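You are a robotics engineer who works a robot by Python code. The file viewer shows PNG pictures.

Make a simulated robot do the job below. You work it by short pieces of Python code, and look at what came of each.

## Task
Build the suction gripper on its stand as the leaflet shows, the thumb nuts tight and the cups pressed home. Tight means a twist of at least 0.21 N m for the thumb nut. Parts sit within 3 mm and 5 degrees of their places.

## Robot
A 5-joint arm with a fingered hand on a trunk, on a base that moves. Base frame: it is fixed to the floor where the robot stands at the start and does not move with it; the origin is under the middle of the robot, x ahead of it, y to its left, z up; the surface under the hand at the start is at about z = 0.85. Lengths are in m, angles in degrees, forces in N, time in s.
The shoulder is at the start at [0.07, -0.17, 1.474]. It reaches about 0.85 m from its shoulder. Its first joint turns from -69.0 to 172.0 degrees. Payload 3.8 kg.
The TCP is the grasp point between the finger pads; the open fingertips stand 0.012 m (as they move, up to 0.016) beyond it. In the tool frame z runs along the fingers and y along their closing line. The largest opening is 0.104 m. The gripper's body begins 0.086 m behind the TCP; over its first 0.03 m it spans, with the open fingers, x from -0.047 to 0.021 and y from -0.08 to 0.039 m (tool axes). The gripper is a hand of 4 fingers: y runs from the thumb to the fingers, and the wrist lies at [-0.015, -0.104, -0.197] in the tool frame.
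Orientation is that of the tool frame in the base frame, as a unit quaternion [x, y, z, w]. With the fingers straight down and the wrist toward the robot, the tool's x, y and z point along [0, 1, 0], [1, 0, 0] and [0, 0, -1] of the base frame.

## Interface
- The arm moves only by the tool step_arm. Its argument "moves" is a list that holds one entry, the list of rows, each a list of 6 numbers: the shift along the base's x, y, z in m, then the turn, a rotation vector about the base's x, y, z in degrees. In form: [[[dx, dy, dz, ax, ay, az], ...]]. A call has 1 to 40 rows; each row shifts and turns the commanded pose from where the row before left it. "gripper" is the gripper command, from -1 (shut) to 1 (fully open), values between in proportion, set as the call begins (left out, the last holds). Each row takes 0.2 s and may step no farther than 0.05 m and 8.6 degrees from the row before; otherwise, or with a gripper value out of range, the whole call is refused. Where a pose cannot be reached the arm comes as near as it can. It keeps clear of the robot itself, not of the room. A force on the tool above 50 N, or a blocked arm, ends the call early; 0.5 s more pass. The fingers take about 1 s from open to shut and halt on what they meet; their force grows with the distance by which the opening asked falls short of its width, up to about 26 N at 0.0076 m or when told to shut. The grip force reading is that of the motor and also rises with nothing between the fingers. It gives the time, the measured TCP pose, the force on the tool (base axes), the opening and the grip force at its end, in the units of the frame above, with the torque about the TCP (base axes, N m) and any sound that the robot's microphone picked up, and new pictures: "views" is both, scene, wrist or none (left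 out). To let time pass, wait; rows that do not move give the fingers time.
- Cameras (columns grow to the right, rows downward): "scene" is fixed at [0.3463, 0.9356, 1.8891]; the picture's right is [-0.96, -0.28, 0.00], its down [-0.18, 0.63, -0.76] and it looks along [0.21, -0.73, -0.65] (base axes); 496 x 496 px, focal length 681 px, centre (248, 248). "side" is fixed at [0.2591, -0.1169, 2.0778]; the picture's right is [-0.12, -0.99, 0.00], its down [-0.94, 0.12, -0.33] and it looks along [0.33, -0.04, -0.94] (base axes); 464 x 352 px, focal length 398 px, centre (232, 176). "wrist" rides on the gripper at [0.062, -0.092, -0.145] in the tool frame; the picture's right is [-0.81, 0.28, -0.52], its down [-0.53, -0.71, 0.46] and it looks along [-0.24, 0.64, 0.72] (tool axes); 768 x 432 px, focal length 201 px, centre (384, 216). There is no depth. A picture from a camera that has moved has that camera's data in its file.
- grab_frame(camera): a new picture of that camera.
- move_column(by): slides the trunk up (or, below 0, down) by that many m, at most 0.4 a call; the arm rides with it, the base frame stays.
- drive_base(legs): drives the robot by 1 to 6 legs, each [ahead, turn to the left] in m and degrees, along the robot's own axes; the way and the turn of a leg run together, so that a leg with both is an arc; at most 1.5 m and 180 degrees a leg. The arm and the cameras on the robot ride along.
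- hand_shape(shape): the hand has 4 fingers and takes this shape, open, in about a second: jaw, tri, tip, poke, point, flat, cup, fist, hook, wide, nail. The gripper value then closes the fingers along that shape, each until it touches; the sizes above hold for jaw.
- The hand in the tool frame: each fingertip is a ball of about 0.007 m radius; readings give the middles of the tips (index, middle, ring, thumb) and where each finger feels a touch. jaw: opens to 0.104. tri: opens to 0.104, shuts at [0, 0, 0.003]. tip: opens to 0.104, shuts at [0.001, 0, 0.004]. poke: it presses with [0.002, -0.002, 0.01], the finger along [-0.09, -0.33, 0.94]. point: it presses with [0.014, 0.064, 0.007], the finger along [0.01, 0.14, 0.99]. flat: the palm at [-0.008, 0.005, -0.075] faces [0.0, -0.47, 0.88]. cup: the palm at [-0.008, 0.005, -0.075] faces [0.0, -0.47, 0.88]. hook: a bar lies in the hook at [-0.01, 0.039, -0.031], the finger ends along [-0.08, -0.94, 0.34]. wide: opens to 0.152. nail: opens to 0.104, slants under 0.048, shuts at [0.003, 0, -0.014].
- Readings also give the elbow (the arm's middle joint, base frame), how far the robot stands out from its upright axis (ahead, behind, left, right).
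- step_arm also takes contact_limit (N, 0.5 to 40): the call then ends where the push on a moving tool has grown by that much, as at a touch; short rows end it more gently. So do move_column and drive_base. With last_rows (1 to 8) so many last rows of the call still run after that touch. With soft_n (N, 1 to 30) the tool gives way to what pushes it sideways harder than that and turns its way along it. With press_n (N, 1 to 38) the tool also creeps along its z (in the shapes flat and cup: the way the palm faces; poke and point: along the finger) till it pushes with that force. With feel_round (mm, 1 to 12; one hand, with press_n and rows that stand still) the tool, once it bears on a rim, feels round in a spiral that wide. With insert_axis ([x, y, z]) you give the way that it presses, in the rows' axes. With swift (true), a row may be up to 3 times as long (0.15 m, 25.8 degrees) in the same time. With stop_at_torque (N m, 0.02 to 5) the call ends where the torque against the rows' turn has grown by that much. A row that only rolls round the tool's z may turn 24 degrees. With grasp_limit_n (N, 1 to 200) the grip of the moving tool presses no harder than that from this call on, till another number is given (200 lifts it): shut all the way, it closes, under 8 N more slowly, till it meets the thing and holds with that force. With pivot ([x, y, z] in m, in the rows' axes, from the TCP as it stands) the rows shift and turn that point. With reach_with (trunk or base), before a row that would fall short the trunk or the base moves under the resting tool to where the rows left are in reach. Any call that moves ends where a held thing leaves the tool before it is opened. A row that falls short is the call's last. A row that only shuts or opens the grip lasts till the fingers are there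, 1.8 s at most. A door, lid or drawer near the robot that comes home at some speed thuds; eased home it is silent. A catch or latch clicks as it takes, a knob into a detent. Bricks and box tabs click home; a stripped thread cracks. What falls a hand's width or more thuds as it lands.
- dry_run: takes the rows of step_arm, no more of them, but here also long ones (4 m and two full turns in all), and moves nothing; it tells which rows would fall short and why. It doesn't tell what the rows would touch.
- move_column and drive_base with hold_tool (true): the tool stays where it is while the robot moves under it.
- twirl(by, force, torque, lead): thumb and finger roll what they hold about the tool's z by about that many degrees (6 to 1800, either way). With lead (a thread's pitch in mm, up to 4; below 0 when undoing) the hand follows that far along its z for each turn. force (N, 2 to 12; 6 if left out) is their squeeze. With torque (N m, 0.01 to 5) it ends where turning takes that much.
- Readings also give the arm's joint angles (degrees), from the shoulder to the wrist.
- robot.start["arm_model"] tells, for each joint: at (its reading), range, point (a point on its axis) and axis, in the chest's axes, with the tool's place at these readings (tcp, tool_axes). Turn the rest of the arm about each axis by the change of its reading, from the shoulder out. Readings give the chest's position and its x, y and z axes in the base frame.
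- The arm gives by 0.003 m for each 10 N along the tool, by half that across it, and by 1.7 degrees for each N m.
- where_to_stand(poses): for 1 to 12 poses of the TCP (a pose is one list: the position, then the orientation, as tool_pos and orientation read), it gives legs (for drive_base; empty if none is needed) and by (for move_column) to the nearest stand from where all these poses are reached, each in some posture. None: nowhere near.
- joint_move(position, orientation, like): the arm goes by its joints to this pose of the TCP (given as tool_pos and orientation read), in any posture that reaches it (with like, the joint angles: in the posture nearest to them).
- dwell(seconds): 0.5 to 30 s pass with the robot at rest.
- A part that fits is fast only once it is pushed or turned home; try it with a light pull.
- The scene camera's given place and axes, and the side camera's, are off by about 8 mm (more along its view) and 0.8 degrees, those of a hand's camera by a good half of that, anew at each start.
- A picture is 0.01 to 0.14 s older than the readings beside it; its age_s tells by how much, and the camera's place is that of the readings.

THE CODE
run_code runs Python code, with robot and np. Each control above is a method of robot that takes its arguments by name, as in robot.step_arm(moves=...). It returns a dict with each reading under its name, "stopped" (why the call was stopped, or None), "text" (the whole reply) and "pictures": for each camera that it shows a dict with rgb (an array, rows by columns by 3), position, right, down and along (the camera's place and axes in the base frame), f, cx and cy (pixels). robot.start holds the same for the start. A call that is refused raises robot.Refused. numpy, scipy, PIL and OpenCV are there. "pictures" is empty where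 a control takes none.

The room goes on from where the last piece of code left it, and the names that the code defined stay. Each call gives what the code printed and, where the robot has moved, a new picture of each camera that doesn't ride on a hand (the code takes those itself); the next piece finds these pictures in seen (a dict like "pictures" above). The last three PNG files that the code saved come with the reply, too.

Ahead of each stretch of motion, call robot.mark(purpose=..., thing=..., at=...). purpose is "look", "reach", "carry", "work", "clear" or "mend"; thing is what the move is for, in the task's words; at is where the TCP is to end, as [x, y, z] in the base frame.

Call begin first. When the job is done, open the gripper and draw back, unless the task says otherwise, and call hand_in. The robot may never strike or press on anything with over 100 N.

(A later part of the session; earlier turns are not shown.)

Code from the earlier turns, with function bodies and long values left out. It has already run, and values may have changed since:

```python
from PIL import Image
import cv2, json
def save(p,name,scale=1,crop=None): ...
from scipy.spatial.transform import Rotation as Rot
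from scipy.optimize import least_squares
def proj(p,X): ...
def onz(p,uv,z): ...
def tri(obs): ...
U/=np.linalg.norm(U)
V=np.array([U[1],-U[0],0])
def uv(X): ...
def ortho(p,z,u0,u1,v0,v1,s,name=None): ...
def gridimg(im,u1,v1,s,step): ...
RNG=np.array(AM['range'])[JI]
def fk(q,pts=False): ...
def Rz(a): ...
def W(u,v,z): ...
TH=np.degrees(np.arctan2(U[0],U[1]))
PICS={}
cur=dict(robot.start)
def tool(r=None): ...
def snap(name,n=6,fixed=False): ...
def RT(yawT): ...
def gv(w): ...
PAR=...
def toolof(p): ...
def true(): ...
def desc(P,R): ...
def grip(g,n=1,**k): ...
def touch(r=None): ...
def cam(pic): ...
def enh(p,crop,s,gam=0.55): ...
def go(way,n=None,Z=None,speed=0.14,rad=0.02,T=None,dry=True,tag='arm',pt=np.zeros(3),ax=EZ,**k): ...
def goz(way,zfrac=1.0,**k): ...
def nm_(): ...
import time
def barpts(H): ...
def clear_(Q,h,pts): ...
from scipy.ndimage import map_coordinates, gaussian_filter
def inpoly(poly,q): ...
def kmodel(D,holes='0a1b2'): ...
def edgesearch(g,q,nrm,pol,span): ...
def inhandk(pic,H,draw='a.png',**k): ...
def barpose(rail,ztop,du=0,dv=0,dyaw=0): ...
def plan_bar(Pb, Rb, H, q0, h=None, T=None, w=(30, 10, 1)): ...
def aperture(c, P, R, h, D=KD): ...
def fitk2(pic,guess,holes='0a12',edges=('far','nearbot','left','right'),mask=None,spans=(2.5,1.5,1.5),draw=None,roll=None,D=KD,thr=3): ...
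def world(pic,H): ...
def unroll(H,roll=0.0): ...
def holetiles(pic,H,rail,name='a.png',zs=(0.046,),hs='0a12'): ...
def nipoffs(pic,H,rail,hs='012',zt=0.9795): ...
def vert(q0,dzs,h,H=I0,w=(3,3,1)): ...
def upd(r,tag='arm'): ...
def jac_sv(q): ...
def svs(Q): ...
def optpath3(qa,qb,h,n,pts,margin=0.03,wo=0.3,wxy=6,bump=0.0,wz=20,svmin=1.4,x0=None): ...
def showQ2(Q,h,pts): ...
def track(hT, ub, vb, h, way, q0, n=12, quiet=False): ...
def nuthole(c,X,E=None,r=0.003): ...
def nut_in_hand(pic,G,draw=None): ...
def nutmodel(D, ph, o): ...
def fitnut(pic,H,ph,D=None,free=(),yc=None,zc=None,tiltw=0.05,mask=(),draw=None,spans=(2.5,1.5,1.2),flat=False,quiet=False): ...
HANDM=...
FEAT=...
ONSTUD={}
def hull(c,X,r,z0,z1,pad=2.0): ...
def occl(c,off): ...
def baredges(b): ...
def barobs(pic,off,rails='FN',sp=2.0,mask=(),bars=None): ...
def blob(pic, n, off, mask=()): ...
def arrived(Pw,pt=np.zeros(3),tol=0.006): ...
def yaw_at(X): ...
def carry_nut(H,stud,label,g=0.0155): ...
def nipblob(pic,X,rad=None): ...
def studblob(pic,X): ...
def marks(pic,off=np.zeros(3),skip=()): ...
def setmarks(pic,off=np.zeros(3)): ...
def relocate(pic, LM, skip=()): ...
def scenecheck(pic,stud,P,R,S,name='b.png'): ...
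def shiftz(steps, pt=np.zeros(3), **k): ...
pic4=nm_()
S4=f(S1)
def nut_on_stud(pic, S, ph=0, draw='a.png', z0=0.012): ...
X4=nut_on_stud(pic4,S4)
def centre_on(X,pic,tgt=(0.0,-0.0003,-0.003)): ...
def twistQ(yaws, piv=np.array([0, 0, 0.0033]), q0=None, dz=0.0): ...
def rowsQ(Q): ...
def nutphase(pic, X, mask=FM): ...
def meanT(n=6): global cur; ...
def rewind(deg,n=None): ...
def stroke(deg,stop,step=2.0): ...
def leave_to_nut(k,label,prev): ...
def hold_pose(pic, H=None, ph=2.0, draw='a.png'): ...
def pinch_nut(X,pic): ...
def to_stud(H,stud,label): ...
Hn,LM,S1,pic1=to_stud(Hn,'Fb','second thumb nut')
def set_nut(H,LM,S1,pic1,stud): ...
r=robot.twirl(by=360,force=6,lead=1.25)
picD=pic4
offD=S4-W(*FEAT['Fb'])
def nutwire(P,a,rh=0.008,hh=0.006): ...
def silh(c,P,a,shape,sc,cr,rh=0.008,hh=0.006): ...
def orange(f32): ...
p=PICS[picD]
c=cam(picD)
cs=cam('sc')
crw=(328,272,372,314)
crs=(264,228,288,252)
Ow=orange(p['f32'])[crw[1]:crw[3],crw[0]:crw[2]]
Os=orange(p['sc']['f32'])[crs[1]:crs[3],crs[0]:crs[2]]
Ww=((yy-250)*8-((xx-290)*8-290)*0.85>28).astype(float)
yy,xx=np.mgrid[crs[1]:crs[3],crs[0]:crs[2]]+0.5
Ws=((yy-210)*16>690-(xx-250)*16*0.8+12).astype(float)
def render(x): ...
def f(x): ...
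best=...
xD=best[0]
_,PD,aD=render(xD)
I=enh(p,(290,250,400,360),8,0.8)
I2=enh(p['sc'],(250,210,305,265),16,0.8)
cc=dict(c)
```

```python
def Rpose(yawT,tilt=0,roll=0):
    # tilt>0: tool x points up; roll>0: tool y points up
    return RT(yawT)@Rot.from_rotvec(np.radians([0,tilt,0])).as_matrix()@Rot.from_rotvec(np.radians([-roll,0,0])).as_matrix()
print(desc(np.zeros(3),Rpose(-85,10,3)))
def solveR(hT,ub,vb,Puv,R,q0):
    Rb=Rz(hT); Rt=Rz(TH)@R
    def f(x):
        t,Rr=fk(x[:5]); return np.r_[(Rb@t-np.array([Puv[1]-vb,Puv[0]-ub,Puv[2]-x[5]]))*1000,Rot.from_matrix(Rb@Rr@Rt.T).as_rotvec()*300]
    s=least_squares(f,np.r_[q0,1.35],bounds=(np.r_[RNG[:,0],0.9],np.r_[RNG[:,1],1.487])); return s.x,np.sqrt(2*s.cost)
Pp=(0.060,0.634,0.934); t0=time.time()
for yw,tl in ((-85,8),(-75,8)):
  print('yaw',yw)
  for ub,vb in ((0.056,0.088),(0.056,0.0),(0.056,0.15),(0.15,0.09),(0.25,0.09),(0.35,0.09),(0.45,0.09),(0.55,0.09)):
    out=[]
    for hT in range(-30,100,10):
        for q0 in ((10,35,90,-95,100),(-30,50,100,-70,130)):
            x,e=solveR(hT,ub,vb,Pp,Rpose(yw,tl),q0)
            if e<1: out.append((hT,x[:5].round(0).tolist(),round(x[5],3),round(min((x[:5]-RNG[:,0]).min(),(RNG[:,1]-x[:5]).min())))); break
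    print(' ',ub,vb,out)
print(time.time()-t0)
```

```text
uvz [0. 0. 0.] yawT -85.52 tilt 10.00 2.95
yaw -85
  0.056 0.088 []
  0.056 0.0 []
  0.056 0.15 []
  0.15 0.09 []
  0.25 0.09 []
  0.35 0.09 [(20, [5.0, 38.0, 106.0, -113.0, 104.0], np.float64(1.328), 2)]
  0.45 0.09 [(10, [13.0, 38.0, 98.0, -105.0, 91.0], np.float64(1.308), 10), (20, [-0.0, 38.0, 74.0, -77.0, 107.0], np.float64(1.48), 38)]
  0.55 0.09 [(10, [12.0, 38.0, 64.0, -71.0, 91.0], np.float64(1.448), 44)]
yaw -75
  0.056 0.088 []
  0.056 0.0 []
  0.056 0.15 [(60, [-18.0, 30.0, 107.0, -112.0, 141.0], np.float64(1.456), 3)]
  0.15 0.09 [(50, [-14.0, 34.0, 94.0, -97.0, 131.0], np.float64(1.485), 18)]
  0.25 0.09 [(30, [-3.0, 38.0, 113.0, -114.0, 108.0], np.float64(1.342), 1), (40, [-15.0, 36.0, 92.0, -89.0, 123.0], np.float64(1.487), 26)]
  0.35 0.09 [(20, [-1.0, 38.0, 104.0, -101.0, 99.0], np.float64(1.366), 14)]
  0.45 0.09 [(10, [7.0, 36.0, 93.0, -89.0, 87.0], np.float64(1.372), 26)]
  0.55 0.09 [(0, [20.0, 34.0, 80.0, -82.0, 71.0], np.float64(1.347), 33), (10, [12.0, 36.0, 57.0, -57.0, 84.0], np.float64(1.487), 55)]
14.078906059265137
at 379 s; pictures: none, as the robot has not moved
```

```python
p=PICS[picD]; c=cam(picD); cr=(330,270,372,312)
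I=enh(p,cr,22,0.7); J=I.copy()
for hh,colr in ((0.004,(0,0,255)),(0.006,(0,255,0))):
    for w in nutwire(PD,aD,0.007,hh)[1:]:
        for q in proj(c,w+offD): cv2.circle(J,tuple(((q-cr[:2])*22).astype(int)),1,colr,-1)
Image.fromarray(np.hstack([I,J])).save('a.png')
names=[n for n in PICS if n!='tmp']; X=W(*FEAT['Fa'])
for n in names[-14:]:
    cc=cam(n); d=X-cc['position']; print(n,proj(cc,X)[0].round(0),'elev %.0f dist %.3f'%(np.degrees(np.arcsin(-d[2]/np.linalg.norm(d))),np.linalg.norm(d)))
def zoomat(n,X,w,s,gam=0.7):
    q=proj(cam(n),X)[0]; x0=int(np.clip(q[0]-w,0,768-2*w)); y0=int(np.clip(q[1]-w,0,432-2*w)); return enh(PICS[n],(x0,y0,x0+2*w,y0+2*w),s,gam),(x0,y0,x0+2*w,y0+2*w)
I,cr=zoomat(picD,W(*FEAT['Na']),22,18); I2,cr2=zoomat(picD,W(*FEAT['Nb']),22,18); I3,_=zoomat(picD,W(*FEAT['Fb']),22,18)
Image.fromarray(np.hstack([I,I2])).save('b.png')
```

```text
p95 [380. 258.] elev 54 dist 0.179
p96 [380. 256.] elev 54 dist 0.178
p97 [385. 258.] elev 53 dist 0.178
p98 [386. 258.] elev 59 dist 0.178
p99 [385. 258.] elev 60 dist 0.178
p100 [385. 258.] elev 60 dist 0.178
p101 [381. 258.] elev 56 dist 0.179
p102 [384. 260.] elev 60 dist 0.180
p103 [-461. -486.] elev 13 dist 0.372
p104 [-712. -900.] elev 8 dist 0.367
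p105 [257. 181.] elev 54 dist 0.216
p106 [281. 171.] elev 51 dist 0.198
p107 [282. 170.] elev 51 dist 0.195
p108 [283. 167.] elev 50 dist 0.192
at 379 s; pictures: a.png, b.png
```

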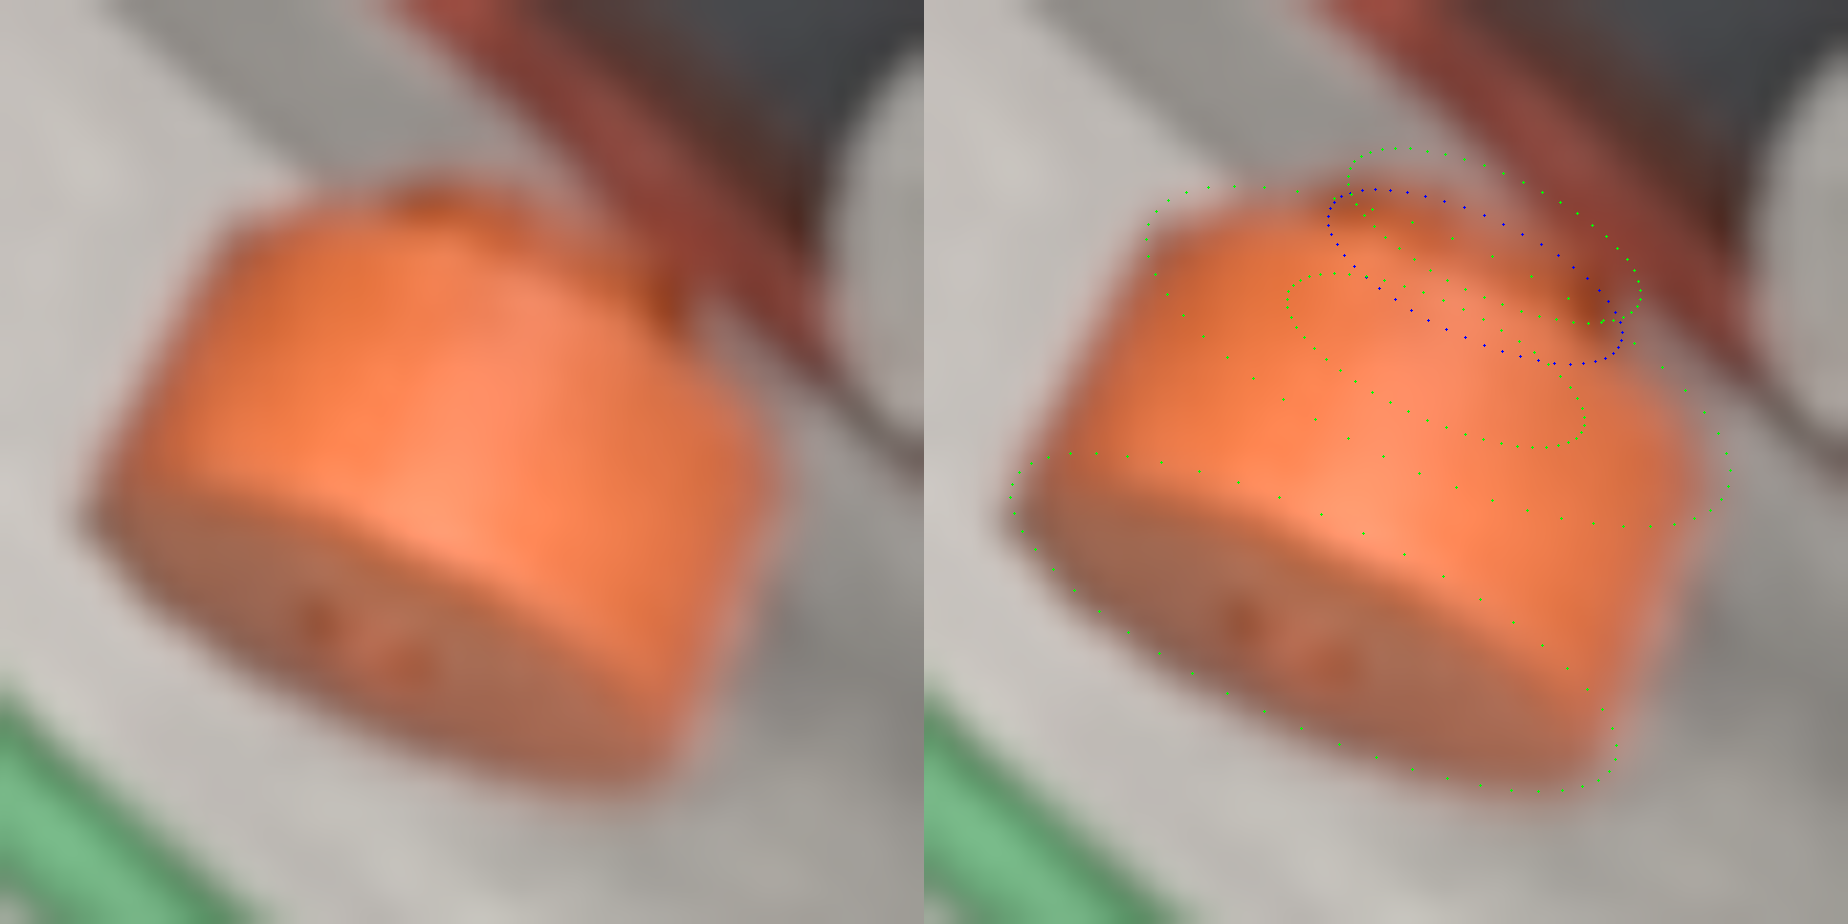

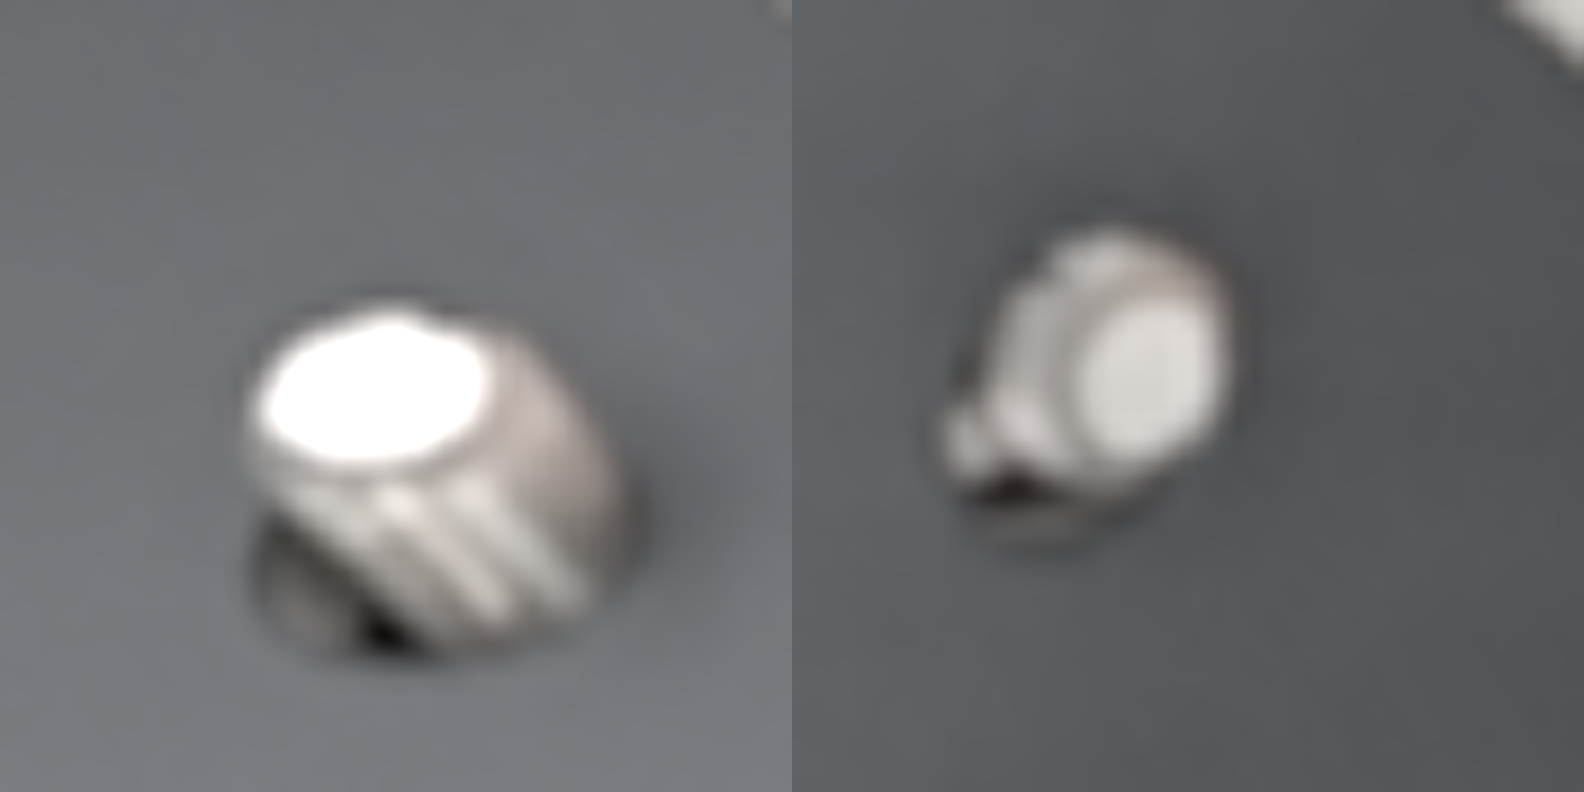

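```python
NH=0.017
def scenehole(pic,X):
    im=PICS[pic]['sc']['f32']; cs=cam('sc'); q=proj(cs,X)[0]; yy,xx=np.mgrid[0:496,0:496]+0.5; g=im[...,0]*0.4+im[...,1]*0.6
    for _ in range(4):
        rr=np.hypot(xx-q[0],(yy-q[1])*1.3); bg=np.median(g[(rr>2.6)&(rr<4)]); w=np.clip(bg-g-4,0,None)*(rr<2.7); q=np.array([(w*xx).sum(),(w*yy).sum()])/w.sum()
    return q
def twoview(pic,G,S,stud,wprior=0.7):
    # nut's hole from the wrist ray and the scene picture, relative to the stud's top
    p=PICS[pic]; c=cam(pic); Pt,Rt=toolof(p); cs=cam('sc'); P=Pt+Rt@G; d=P-c['position']; d/=np.linalg.norm(d); X=W(*FEAT[stud])
    q=scenehole(pic,X+P-S)
    s=least_squares(lambda t:np.r_[(proj(cs,X+P+d*t[0]/1000-S)[0]-q)/[0.1,0.25],t[0]*0.6/wprior],[0.]); P2=P+d*s.x[0]/1000
    print('  grip only',(uv(P-S)*1000).round(2),'two views',(uv(P2-S)*1000).round(2),'scene px off before',(q-proj(cs,X+P-S)[0]).round(2),'after',(q-proj(cs,X+P2-S)[0]).round(2)); return P2
LMb,S1b=LM,S1
LMa=None
ONSTUD.pop('Fa'); LMa=setmarks('p93'); S1a=(blob('p93','Fa',np.zeros(3))[0]+np.r_[LMa['Fa'][:2],0.9583])/2
for n in ('p94','p95','p96','p97'):
    if 'sc' not in PICS[n]: continue
    S=relocate(n,LMa,skip=('Fa','Na'))(S1a); G=nut_in_hand(n,np.array([0.002,0,-0.003])); twoview(n,G,S,'Fa')
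ONSTUD['Fa']=0.9665
for n in ('p106','p107'):
    S=relocate(n,LMb,skip=('Fb','N1'))(S1b); G=nut_in_hand(n,np.array([-0.0005,0,-0.003])); twoview(n,G,S,'Fb')
Image.fromarray(np.hstack([enh(PICS[n]['sc'],(255,205,279,231),26,0.8) for n in ('p106','p107',picD)])).save('a.png')
```

```text
relocate {'F0': [-0.01, -0.3], 'Fb': [-0.04, 0.01], 'N0': [0.03, 0.09]} off [-0.3  -0.68  0.32] yaw -0.02
  nut hole in tool [ 2.48  0.   -3.  ] r 2.93 e 0.08
  grip only [ 1.54 -0.55 20.29] two views [ 1.54 -0.49 20.21] scene px off before [-0.01  0.16] after [0.01 0.15]
  relocate {'F0': [-0.01, -0.21], 'Fb': [-0.07, 0.09], 'N0': [0.05, 0.03]} off [-0.69  1.11 -0.21] yaw 0.03
  nut hole in tool [ 2.28  0.48 -3.  ] r 2.97 e 0.02
  grip only [ 0.22 -0.28 12.37] two views [ 0.24 -0.56 12.72] scene px off before [0.13 0.06] after [0.03 0.13]
  relocate {'F0': [-0.26, -0.04], 'Fb': [0.08, 0.01], 'N0': [0.04, 0.01]} off [-0.68  0.81 -1.3 ] yaw -0.03
  nut hole in tool [ 3.48  0.64 -3.  ] r 2.97 e 0.05
  grip only [ 0.25 -0.56 11.49] two views [ 0.24 -0.4  11.28] scene px off before [-0.05  0.19] after [0.01 0.15]
  relocate {'F0': [-0.06, -0.17], 'Fb': [-0.0, 0.02], 'N0': [0.04, 0.06]} off [-0.54  0.01 -0.17] yaw -0.02
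  nut hole in tool [ 0.22 -0.57 -3.  ] r 3.01 e 0.04
  grip only [ 0.26 -0.52  8.73] two views [ 0.22 -0.01  8.08] scene px off before [-0.21  0.05] after [-0.04 -0.08]
  relocate {'F0': [0.08, 0.3], 'F1': [0.02, 0.01], 'Na': [-0.86, -0.11], 'Nb': [0.11, -0.03]} off [ 0.44  0.03 -0.96] yaw 0.02
  nut hole in tool [-0.68  0.16 -3.  ] r 3.02 e 0.06
  grip only [ 0.03 -0.07 20.51] two views [ 0.37 -0.9  21.66] scene px off before [0.33 0.09] after [0.11 0.28]
  relocate {'F0': [0.03, 0.31], 'F1': [0.06, -0.01], 'Na': [-0.63, -0.01], 'Nb': [0.12, -0.11]} off [1.63 0.6  0.79] yaw -0.05
  nut hole in tool [-0.65  0.11 -3.  ] r 3.00 e 0.04
  grip only [-0.14 -0.21 15.61] two views [ 0.65 -2.19 18.33] scene px off before [0.76 0.11] after [0.25 0.57]
at 379 s; pictures: a.png
```

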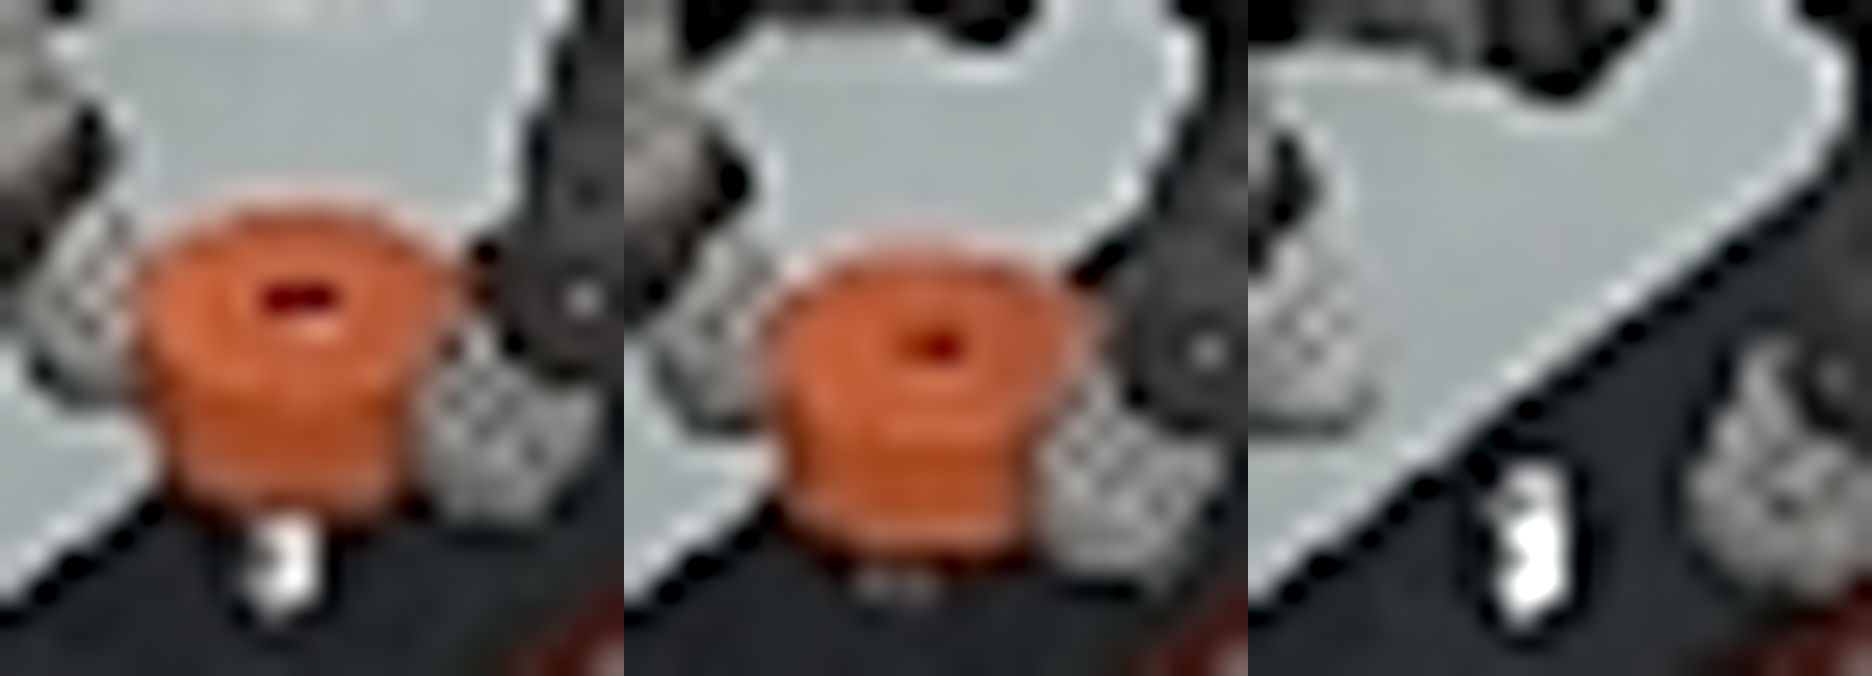

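```python
def ytouch():
    t=cur.get('touch'); f=cur['fingertips']
    return (t[0][1]+t[3][1])/2*0.6+(f[0][1]+f[3][1])/2*0.4+0.0005
def hold_pose(pic,H=None,ph=2.0,draw=None):
    p=PICS[pic]; c=cam(pic); Pt,Rt=toolof(p); G=nut_in_hand(pic,np.array([0.001,0,-0.003]) if H is None else H[0],draw)
    o=Rt.T@(c['position']-Pt); d=G-o; G2=o+d*(ytouch()-o[1])/d[1]; print('  top in tool',(G2*1000).round(2)); return (G2,np.eye(3))
def leave_to_nut(k,label,prev,release=True):
    if release:
        robot.mark(purpose='clear',thing=prev,at=list(map(float,tool()[0]+[0,0,0.045]))); grip(gv(0.046),1)
    X=np.array(PAR[k][:3]); robot.mark(purpose='reach',thing=label,at=list(map(float,X-[0,0,0.003])))
    T=true(); a=uv(T[0]); b=uv(X); hov=X+[0,0,0.032]
    way=[W(a[0],a[1],1.012),W(-0.07,a[1]+(b[1]-a[1])*0.7,1.012),W(b[0]+0.05,b[1]+0.004,0.945 if b[0]>-0.26 else 0.93),hov]
    goz(way,zfrac=0.4,speed=0.19,rad=0.025,T=T,gripper=gv(0.046)); arrived(hov)
    pic=nm_(); p=snap(pic,8); c=cam(pic); X2,rr,e=nuthole(c,X); X2,rr,e=nuthole(c,X2); print('  nut',(uv(X2-X)*1000).round(2),'r %.2f e %.2f'%(rr*1000,e))
    assert np.linalg.norm(X2-X)<0.0035 and 0.0024<rr<0.0033
    return X2,pic
def carry_nut(H,stud,label,g=None):
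    X=W(*FEAT[stud]); robot.mark(purpose='carry',thing=label,at=list(map(float,X+[0,0,0.012])))
    R=RT(yaw_at(X)); top=X-R[:,0]*0.016+[0,0,0.040]; T=true(); t0=T[0]+T[1]@H[0]; a=uv(t0); b=uv(top)
    way=[t0+[0,0,0.03],W(a[0]+0.07,a[1]+0.005,0.945 if a[0]>-0.26 else 0.935),W(-0.07,a[1]+(b[1]-a[1])*0.3,1.015),W(b[0]-0.03,b[1]-(b[1]-a[1])*0.1,1.015),top]
    go(way,speed=0.17,rad=0.025,pt=H[0],T=T); touch(); arrived(top,H[0])
X,pic=leave_to_nut('n2','third thumb nut',None,release=False)
Hn=pinch_nut(X,pic)
Hn,LM,S1,pic1=to_stud(Hn,'Fb','third thumb nut')
```

```text
arm t=382.2 uvz [-0.2472  0.5325  0.9075] yawT -22.16 tilt 0.11 0.04 F [0.2, -0.6, -0.7] w 0.0431 ff 0.1 q [-28.2  39.3  98.  -47.5  68.3] chest 1.4798 
  nut [-0.58  0.2   0.  ] r 2.92 e 0.03
arm t=383.3 uvz [-0.2473  0.5331  0.8701] yawT -17.90 tilt -0.26 -0.25 F [0.8, -0.6, -1.3] w 0.0431 ff 0.1 q [-24.7  34.9  88.6 -39.   59.9] chest 1.4798 
grip t=385.0 uvz [-0.2473  0.5331  0.8704] yawT -17.90 tilt -0.26 -0.25 F [-0.1, -0.3, 0.2] w 0.02 ff 15.6 q [-24.7  35.   88.6 -39.1  59.9] chest 1.4798 
   >> mean force: [-0.09, 0.1, -0.17]
   tips [[-0.0001, 0.0171, 0.0042], [-0.0086, -0.0026, -0.057], [-0.0258, -0.0064, -0.0647], [0.001, -0.0177, 0.0029]] {'touch': [[0.0003, 0.013, 0.0036], None, None, [0.0003, -0.0136, 0.0026]]}
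  nut hole in tool [ 0.46  0.4  -3.  ] r 3.06 e 0.03
  top in tool [ 0.59  0.2  -3.31]
arm t=387.8 uvz [0.0463 0.6683 0.9979] yawT 11.21 tilt -0.22 0.27 F [1.1, 0.1, 0.4] w 0.0209 ff 17.6 q [  9.3   6.1  95.6 -68.1   9.9] chest 1.4798 
   touch [[0.0007, 0.0133, 0.0033], None, None, [-0.0001, -0.0127, 0.0027]] {}
  nut hole in tool [ 0.66  0.15 -3.31] r 3.00 e 0.08
  top in tool [ 0.6   0.24 -3.17]
    F0 [0.95 0.28]    F1 [ 0.36 -0.31]    Fb [-0.18 -1.21]    Na [ 0.76 -0.6 ]    N1 [-0.64 -1.36]    Nb [-0.21 -0.52]    N2 [-0.97 -0.96]
  stud [ 0.12 -0.89] e 0.06
at 388 s; pictures: scene, side, b.png
```

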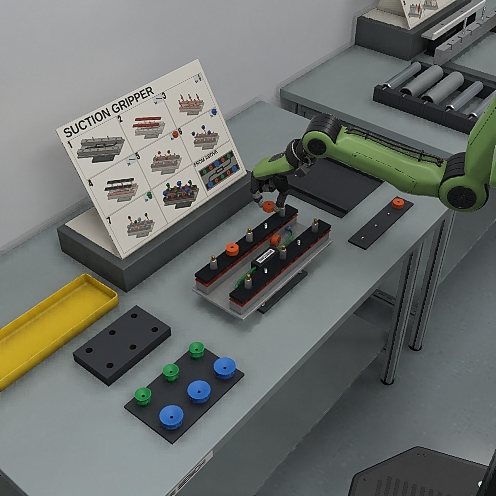

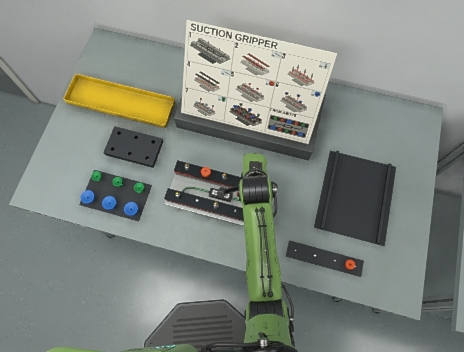

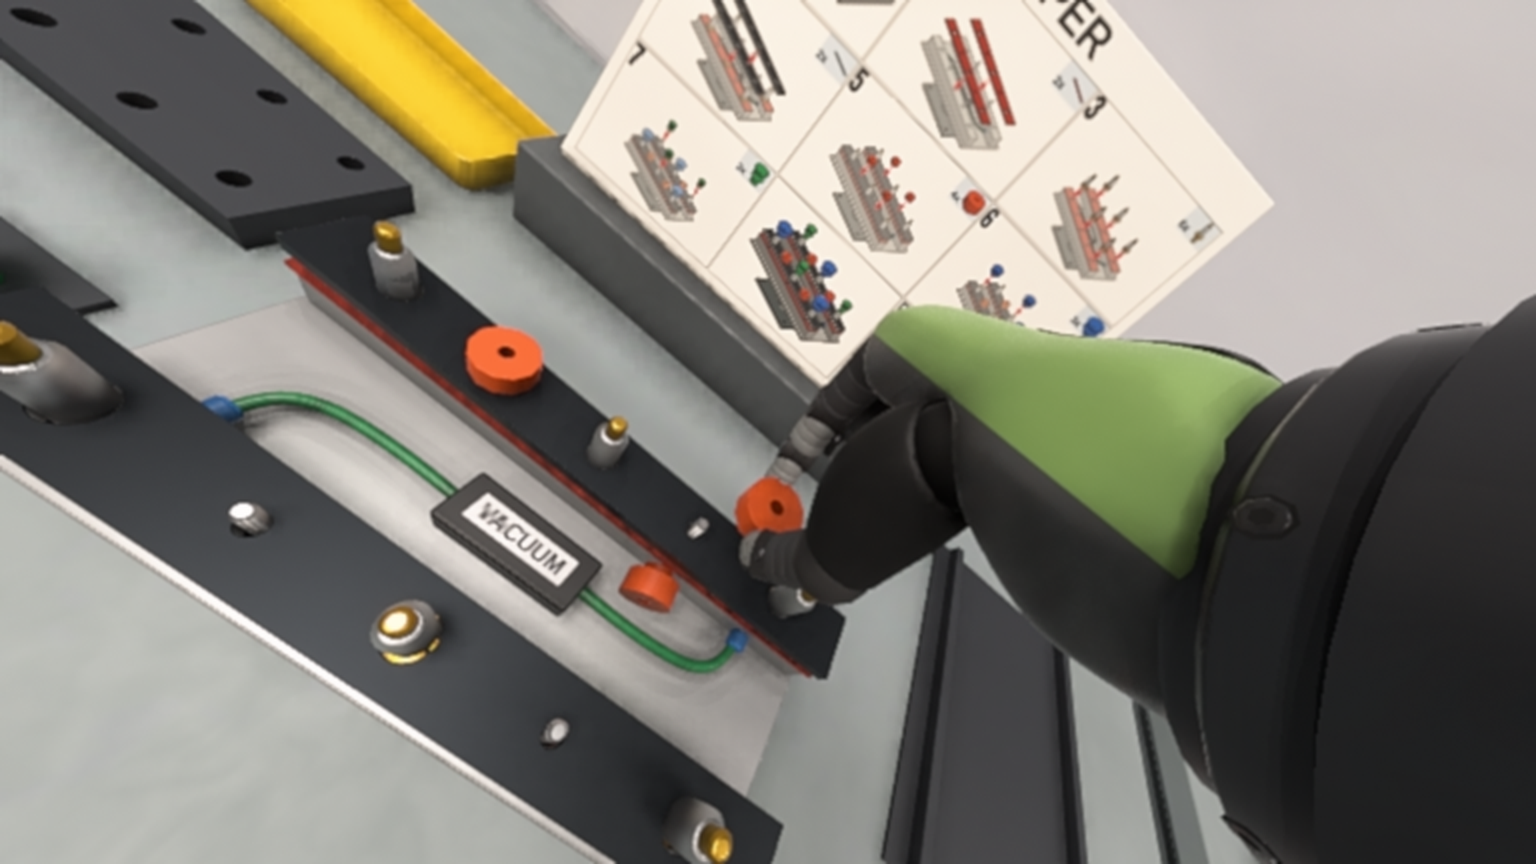

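```python
def locate(pic,skip=(),quiet=False):
    # rigid fit of the studs' tops and fitted nuts' holes: shift (and a little yaw) of the map in this picture's frame
    c=cam(pic); x=np.zeros(4); m_=W(0.12,0.617,0.958)
    mk=lambda x,P:(P-m_)@Rot.from_rotvec([0,0,x[3]*1e-3]).as_matrix().T+m_+x[:3]/1000
    for it in range(2):
        P=[];O=[];nm=[];sg=[]
        for n in ('Fa','Fb','Na','Nb'):
            if n in skip: continue
            X0=W(*FEAT[n])
            if n in ONSTUD:
                X0[2]=ONSTUD[n]; X=mk(x,X0[None])[0]; q=proj(c,X)[0]
                if not(12<q[0]<756 and 12<q[1]<420) or (X-c['position'])@c['along']<0.04 or cv2.pointPolygonTest(np.array(HANDM,np.float32),(float(q[0]),float(q[1])),True)>-6: continue
                X2,rr,e=nuthole(c,X); X2,rr,e=nuthole(c,X2)
                if e>0.15 or not 0.0024<rr<0.0034: continue
            else:
                b=blob(pic,n,mk(x,X0[None])[0]-X0)
                if b is None or b[1]>0.3: continue
                X2=b[0]
            P.append(X0);O.append(proj(c,X2)[0]);nm.append(n); d=np.linalg.norm(proj(c,X2+0.001*U)-proj(c,X2)); sg.append(np.hypot(0.12,0.2*d))
        P=np.array(P);O=np.array(O);sg=np.array(sg)[:,None]
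        s=least_squares(lambda x:np.r_[((proj(c,mk(x,P))-O)/sg).ravel(),x[2]/1.2,x[3]/1.2],x,loss='soft_l1'); x=s.x
    if not quiet: print('  locate',dict(zip(nm,(s.fun[:-2].reshape(-1,2)*sg).round(2).tolist())),'off',uv(x[:3]).round(2),'yaw %.2f'%np.degrees(x[3]*1e-3))
    return lambda X:mk(x,X[None])[0]
for n in ('p105','p106','p107'):
    f=locate(n,skip=() if n=='p105' else ('Fb',)); S=f(W(*FEAT['Fb']))
    if n!='p105': G=nut_in_hand(n,np.array([-0.0005,0,-0.003])); twoview(n,G,S,'Fb',1.0)
S1=locate(pic1)(W(*FEAT['Fb']))
def hover_nut(H,S1,pic1,stud):
    hub=H[0]+H[1][:,2]*NH
    goz([S1+[0,0,0.010],S1+[0,0,0.0035]],zfrac=0.7,n=5,rad=0.004,T=toolof(PICS[pic1]),pt=hub,ax=H[1][:,2]); touch()
    return look_nut(H,stud)
def look_nut(H,stud):
    pic=nm_(); p=snap(pic,12,True); S=locate(pic,skip=(stud,))(W(*FEAT[stud])); H=hold_pose(pic,H); P=twoview(pic,H[0],S,stud,1.0); scenecheck(pic,stud,P,toolof(p)[1],S)
    return H,P,S,pic
Hn,P,S,pic2=hover_nut(Hn,S1,pic1,'Fb')
```

```text
locate {'Fa': [-0.05, 0.0], 'Fb': [-0.25, -0.23], 'Nb': [0.6, 0.25]} off [-1.07 -0.65 -0.65] yaw -0.05
  locate {'Fa': [-0.03, 0.38], 'Na': [-0.4, -0.34], 'Nb': [0.57, -0.06]} off [-0.72 -0.53 -1.89] yaw -0.02
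  nut hole in tool [-0.68  0.16 -3.  ] r 3.02 e 0.06
  grip only [-0.14 -0.82 21.44] two views [-0.2  -0.68 21.25] scene px off before [0.   0.33] after [0.04 0.3 ]
  locate {'Fa': [-0.07, 0.48], 'Na': [-0.37, -0.24], 'Nb': [0.61, -0.12]} off [ 0.43  0.08 -0.18] yaw -0.03
  nut hole in tool [-0.65  0.11 -3.  ] r 3.00 e 0.04
  grip only [-0.32 -1.09 16.59] two views [ 0.09 -2.11 17.98] scene px off before [0.39 0.34] after [0.12 0.58]
  locate {'Fa': [-0.01, 0.25], 'Fb': [-0.08, -0.09], 'Na': [-0.15, -0.5], 'Nb': [0.31, 0.14]} off [ 0.07 -0.29 -1.05] yaw -0.01
arm t=389.3 uvz [0.061  0.6634 0.9741] yawT 14.05 tilt -0.10 -0.24 F [0.2, -0.3, 1.2] w 0.0209 ff 16.9 q [  9.2   4.1  91.4 -64.    6.6] chest 1.4798 
   touch [[0.001, 0.012, 0.0033], None, None, [0.0014, -0.013, 0.0029]] {}
  locate {'Fa': [-0.11, 0.42], 'Na': [-0.24, -0.4], 'Nb': [0.56, -0.04]} off [ 1.49 -0.16 -0.41] yaw -0.03
  nut hole in tool [ 1.08  0.13 -3.17] r 2.98 e 0.04
  top in tool [ 1.3  -0.18 -3.65]
  grip only [ 0.61 -0.74 20.59] two views [ 0.27  0.13 19.39] scene px off before [-0.22  0.49] after [0.01 0.29]
at 389 s; pictures: scene, side, b.png
```

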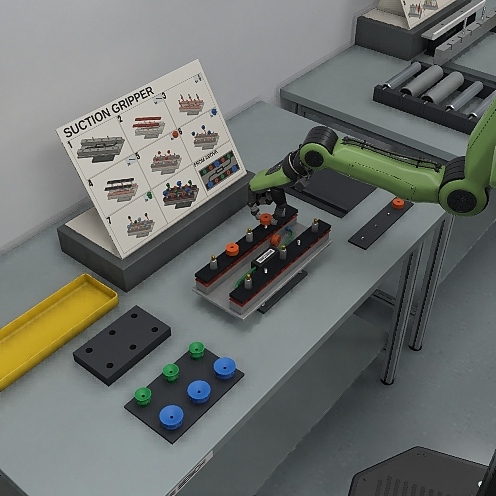

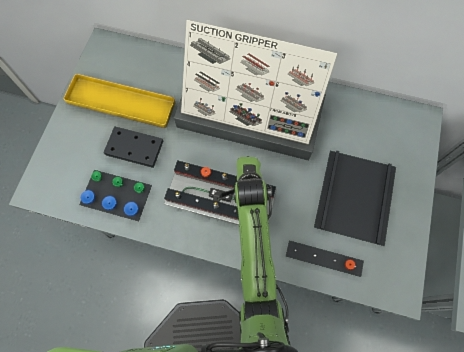

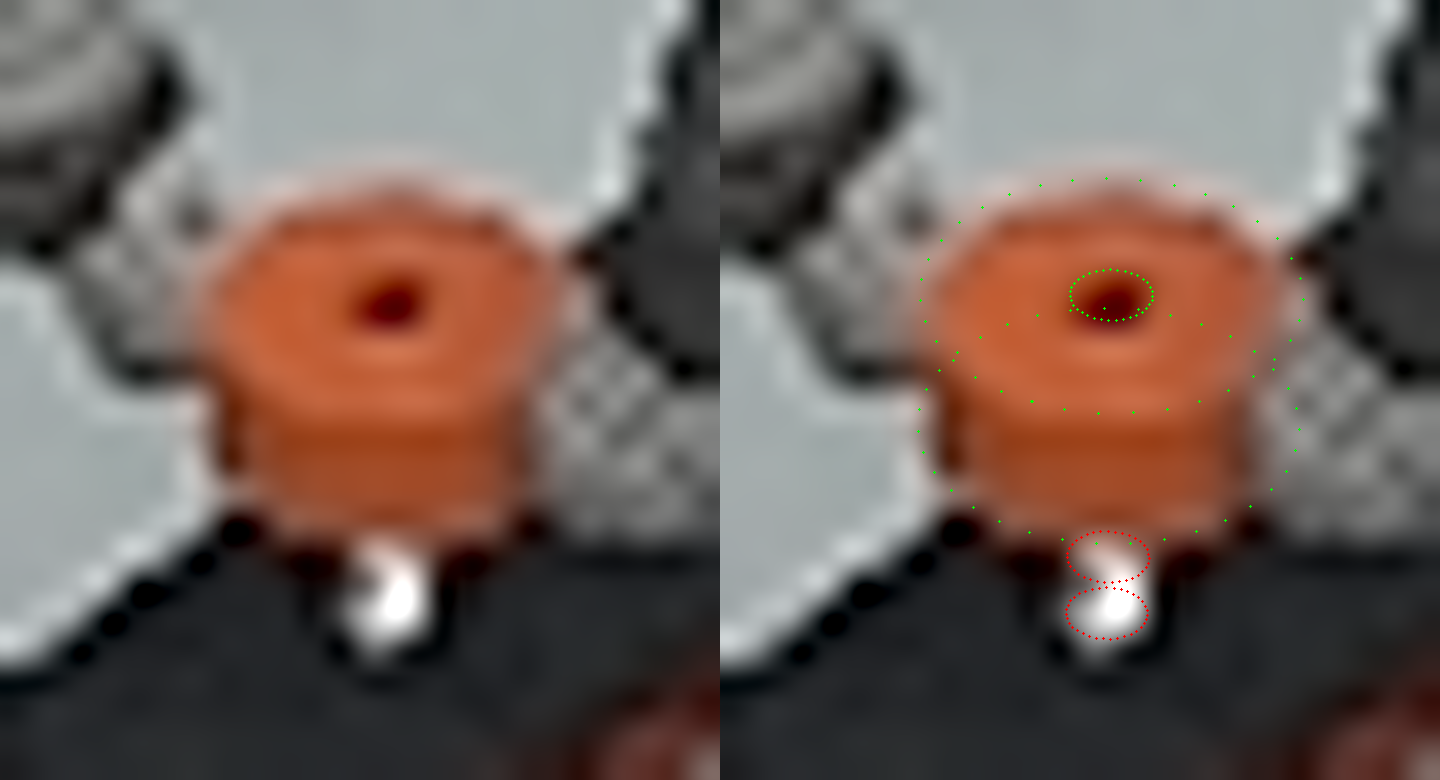

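```python
def lower_nut(H,P,S,stud,d=None):
    hub=H[0]+H[1][:,2]*NH; dd=uv(S-P)*1000; d=dd[:2] if d is None else d
    shiftz([(d[0],d[1],-0.5)]+[(d[0],d[1],z) for z in np.linspace(-1.8,dd[2]+10.0,7)],pt=hub,contact_limit=5); touch()
    return look_nut(H,stud)
Hn,P,S,pic3=lower_nut(Hn,P,S,'Fb',(-0.35,0.15))
```

```text
shift t=391.2 uvz [0.0603 0.6629 0.9674] yawT 14.05 tilt -0.09 -0.07 F [0.0, 1.2, 3.5] w 0.0209 ff 17.4 q [  9.    4.2  89.9 -62.1   6.6] chest 1.4790 
   touch [[0.0011, 0.014, 0.0039], None, None, [0.0013, -0.0133, 0.0032]] {}
  locate {'Fa': [-0.12, 0.34], 'Na': [-0.26, -0.46], 'Nb': [0.73, -0.03]} off [ 0.56  0.24 -1.71] yaw -0.03
  nut hole in tool [ 1.22  0.19 -3.65] r 3.01 e 0.02
  top in tool [ 0.91  0.63 -2.96]
  grip only [-0.42 -0.03 12.29] two views [-0.36 -0.18 12.49] scene px off before [0.1  0.38] after [0.06 0.41]
at 391 s; pictures: scene, side, b.png
```

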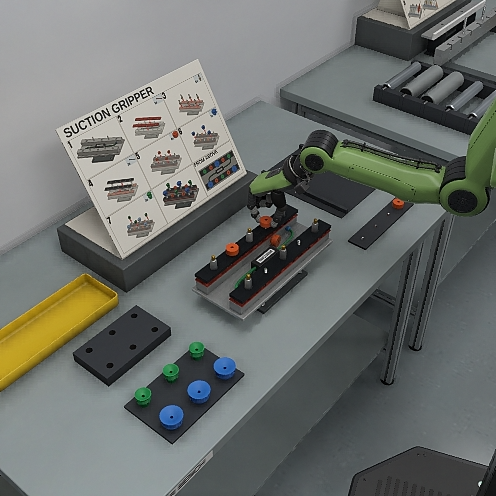

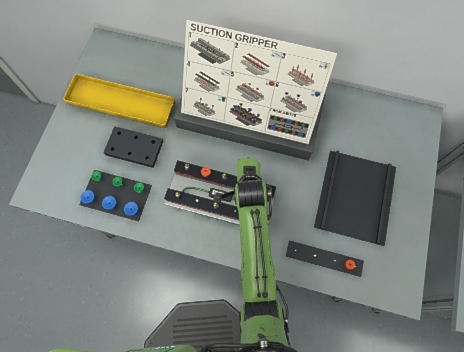

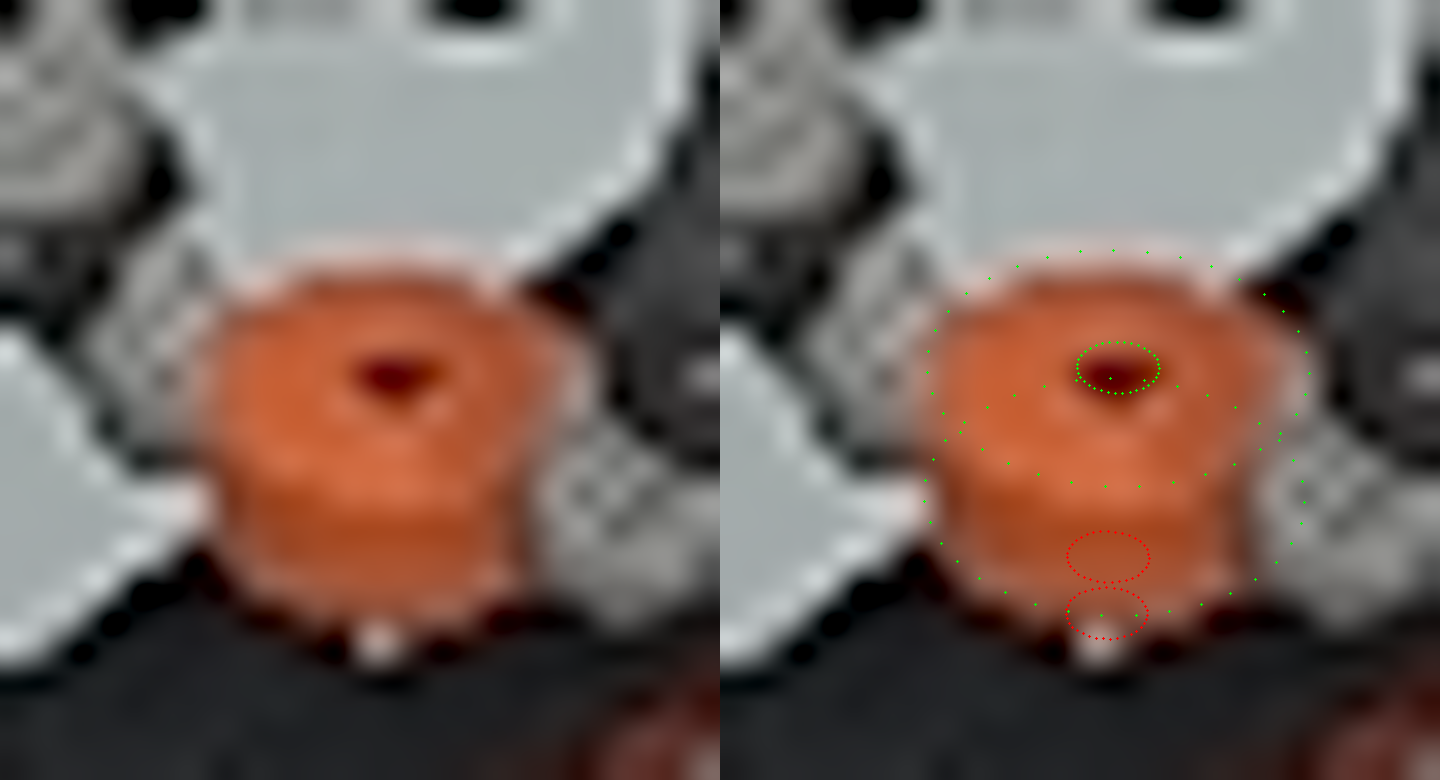

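```python
robot.mark(purpose='work',thing='third thumb nut',at=list(map(float,tool()[0]-[0,0,0.004])))
r=robot.twirl(by=1300,force=12,lead=1.25); upd(r,'twirl'); print(r['ft_torque'],r['fingertips'])
pic4=nm_(); p=snap(pic4,8,True); S4=locate(pic4,skip=('Fb',))(W(*FEAT['Fb'])); X4=nut_on_stud(pic4,S4,z0=0.0085); print(nutphase(pic4,X4))
```

```text
twirl t=450.5 uvz [0.0597 0.6622 0.9594] yawT 14.05 tilt -0.11 -0.40 F [0.5, 0.9, -0.5] w 0.0291 ff 0.0 q [  8.9   4.1  88.7 -61.1   6.6] chest 1.4801 
   >> fingers rolled: 1299.0
   >> strokes: 30
[-0.01, 0.0, 0.01] [[0.0078, 0.0195, 0.0039], [-0.0093, -0.0026, -0.0509], [-0.0254, -0.0066, -0.0586], [-0.0047, -0.0211, 0.0028]]
  locate {'Fa': [-0.07, 0.45], 'Na': [-0.45, -0.28], 'Nb': [0.96, -0.12]} off [ 0.6  -0.79 -0.95] yaw -0.04
  nut top over stud top 8.50, off axis [-0.25 -0.1 ] r 2.96 e 0.04 in tool [ 1.73  0.88 -6.53]
(np.float64(27.26745600158939), np.float64(0.10228911666461186), 67)
at 451 s; pictures: scene, side, a.png
```

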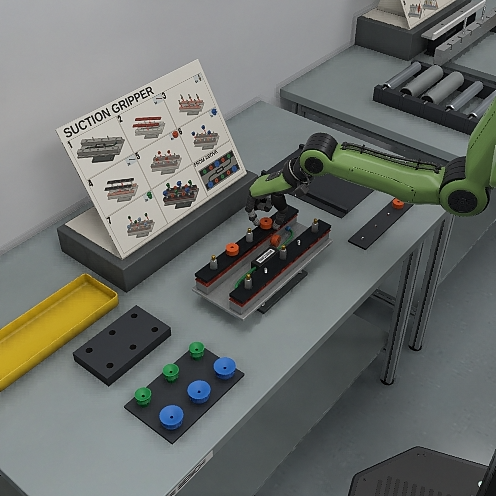

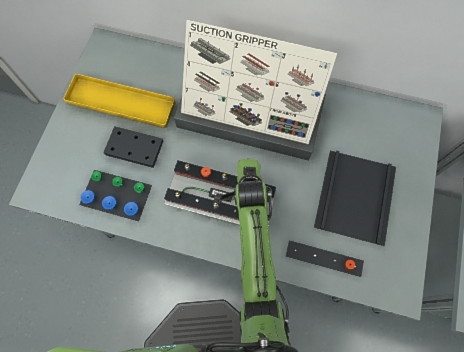

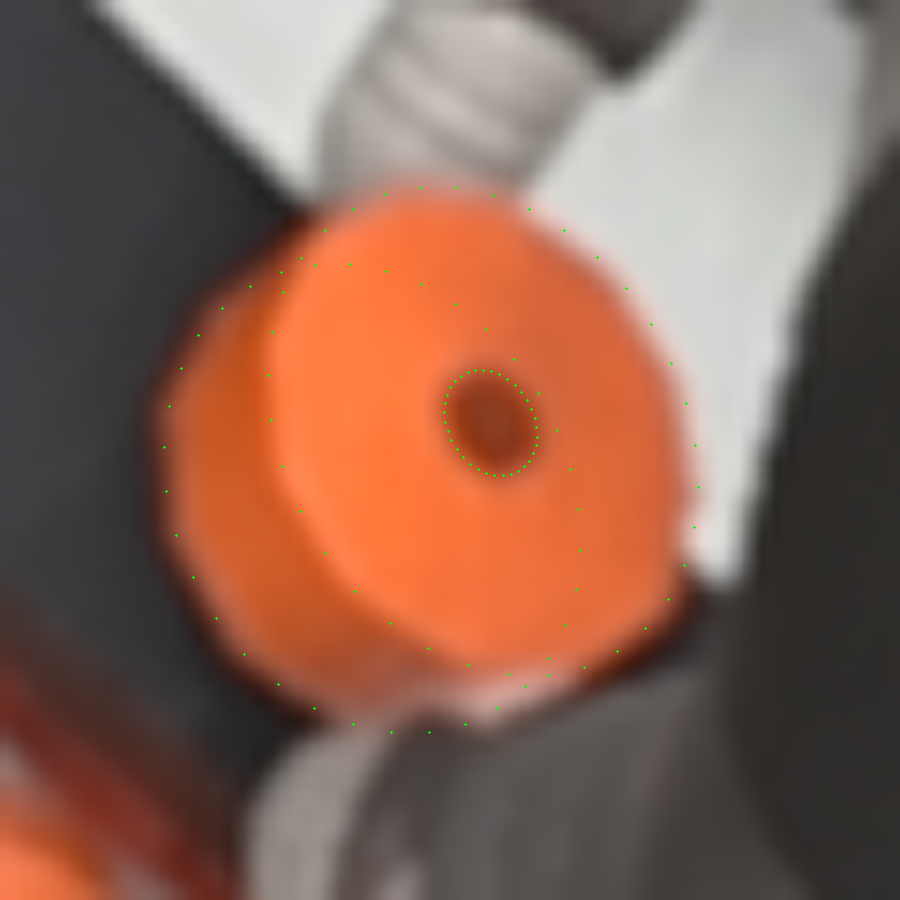

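```python
centre_on(X4,pic4,tgt=(0.0005,0.0,-0.0035))
r=robot.twirl(by=360,force=12,lead=1.25); upd(r,'twirl'); print(r['ft_torque'],r['fingertips'])
pic5=nm_(); p=snap(pic5,8,True); S5=locate(pic5,skip=('Fb',))(W(*FEAT['Fb'])); X5=nut_on_stud(pic5,S5,z0=0.008); print(nutphase(pic5,X5))
```

```text
centre by [1.41 0.57 3.03]
shift t=451.2 uvz [0.0611 0.6633 0.9621] yawT 14.05 tilt -0.10 -0.24 F [0.2, 0.1, 0.0] w 0.0289 ff 0.1 q [  9.1   4.   89.  -61.5   6.6] chest 1.4802 
twirl t=464.2 uvz [0.0612 0.6634 0.9619] yawT 13.89 tilt 0.06 -0.25 F [-0.3, 0.3, 0.0] w 0.022 ff 12.4 q [  9.1   4.   88.9 -61.5   6.6] chest 1.4802 STOP:the wrist has no room to roll
   >> mean force: [-0.08, -0.22, 0.07]
   >> fingers rolled: 45.0
   >> strokes: 2
[0.02, -0.01, -0.04] [[0.0, 0.0168, 0.0033], [-0.0096, -0.0033, -0.0583], [-0.0252, -0.0049, -0.0661], [0.0013, -0.0185, 0.0029]]
  locate {'Fa': [-0.29, -0.0], 'Nb': [0.34, -0.01]} off [ 0.21 -0.07 -0.53] yaw -0.05
  nut top over stud top 8.51, off axis [-0.43 -0.17] r 2.96 e 0.04 in tool [ 0.42 -0.49 -4.27]
(np.float64(24.78379836431042), np.float64(0.17762122679014722), 60)
at 464 s; pictures: scene, side, a.png
```

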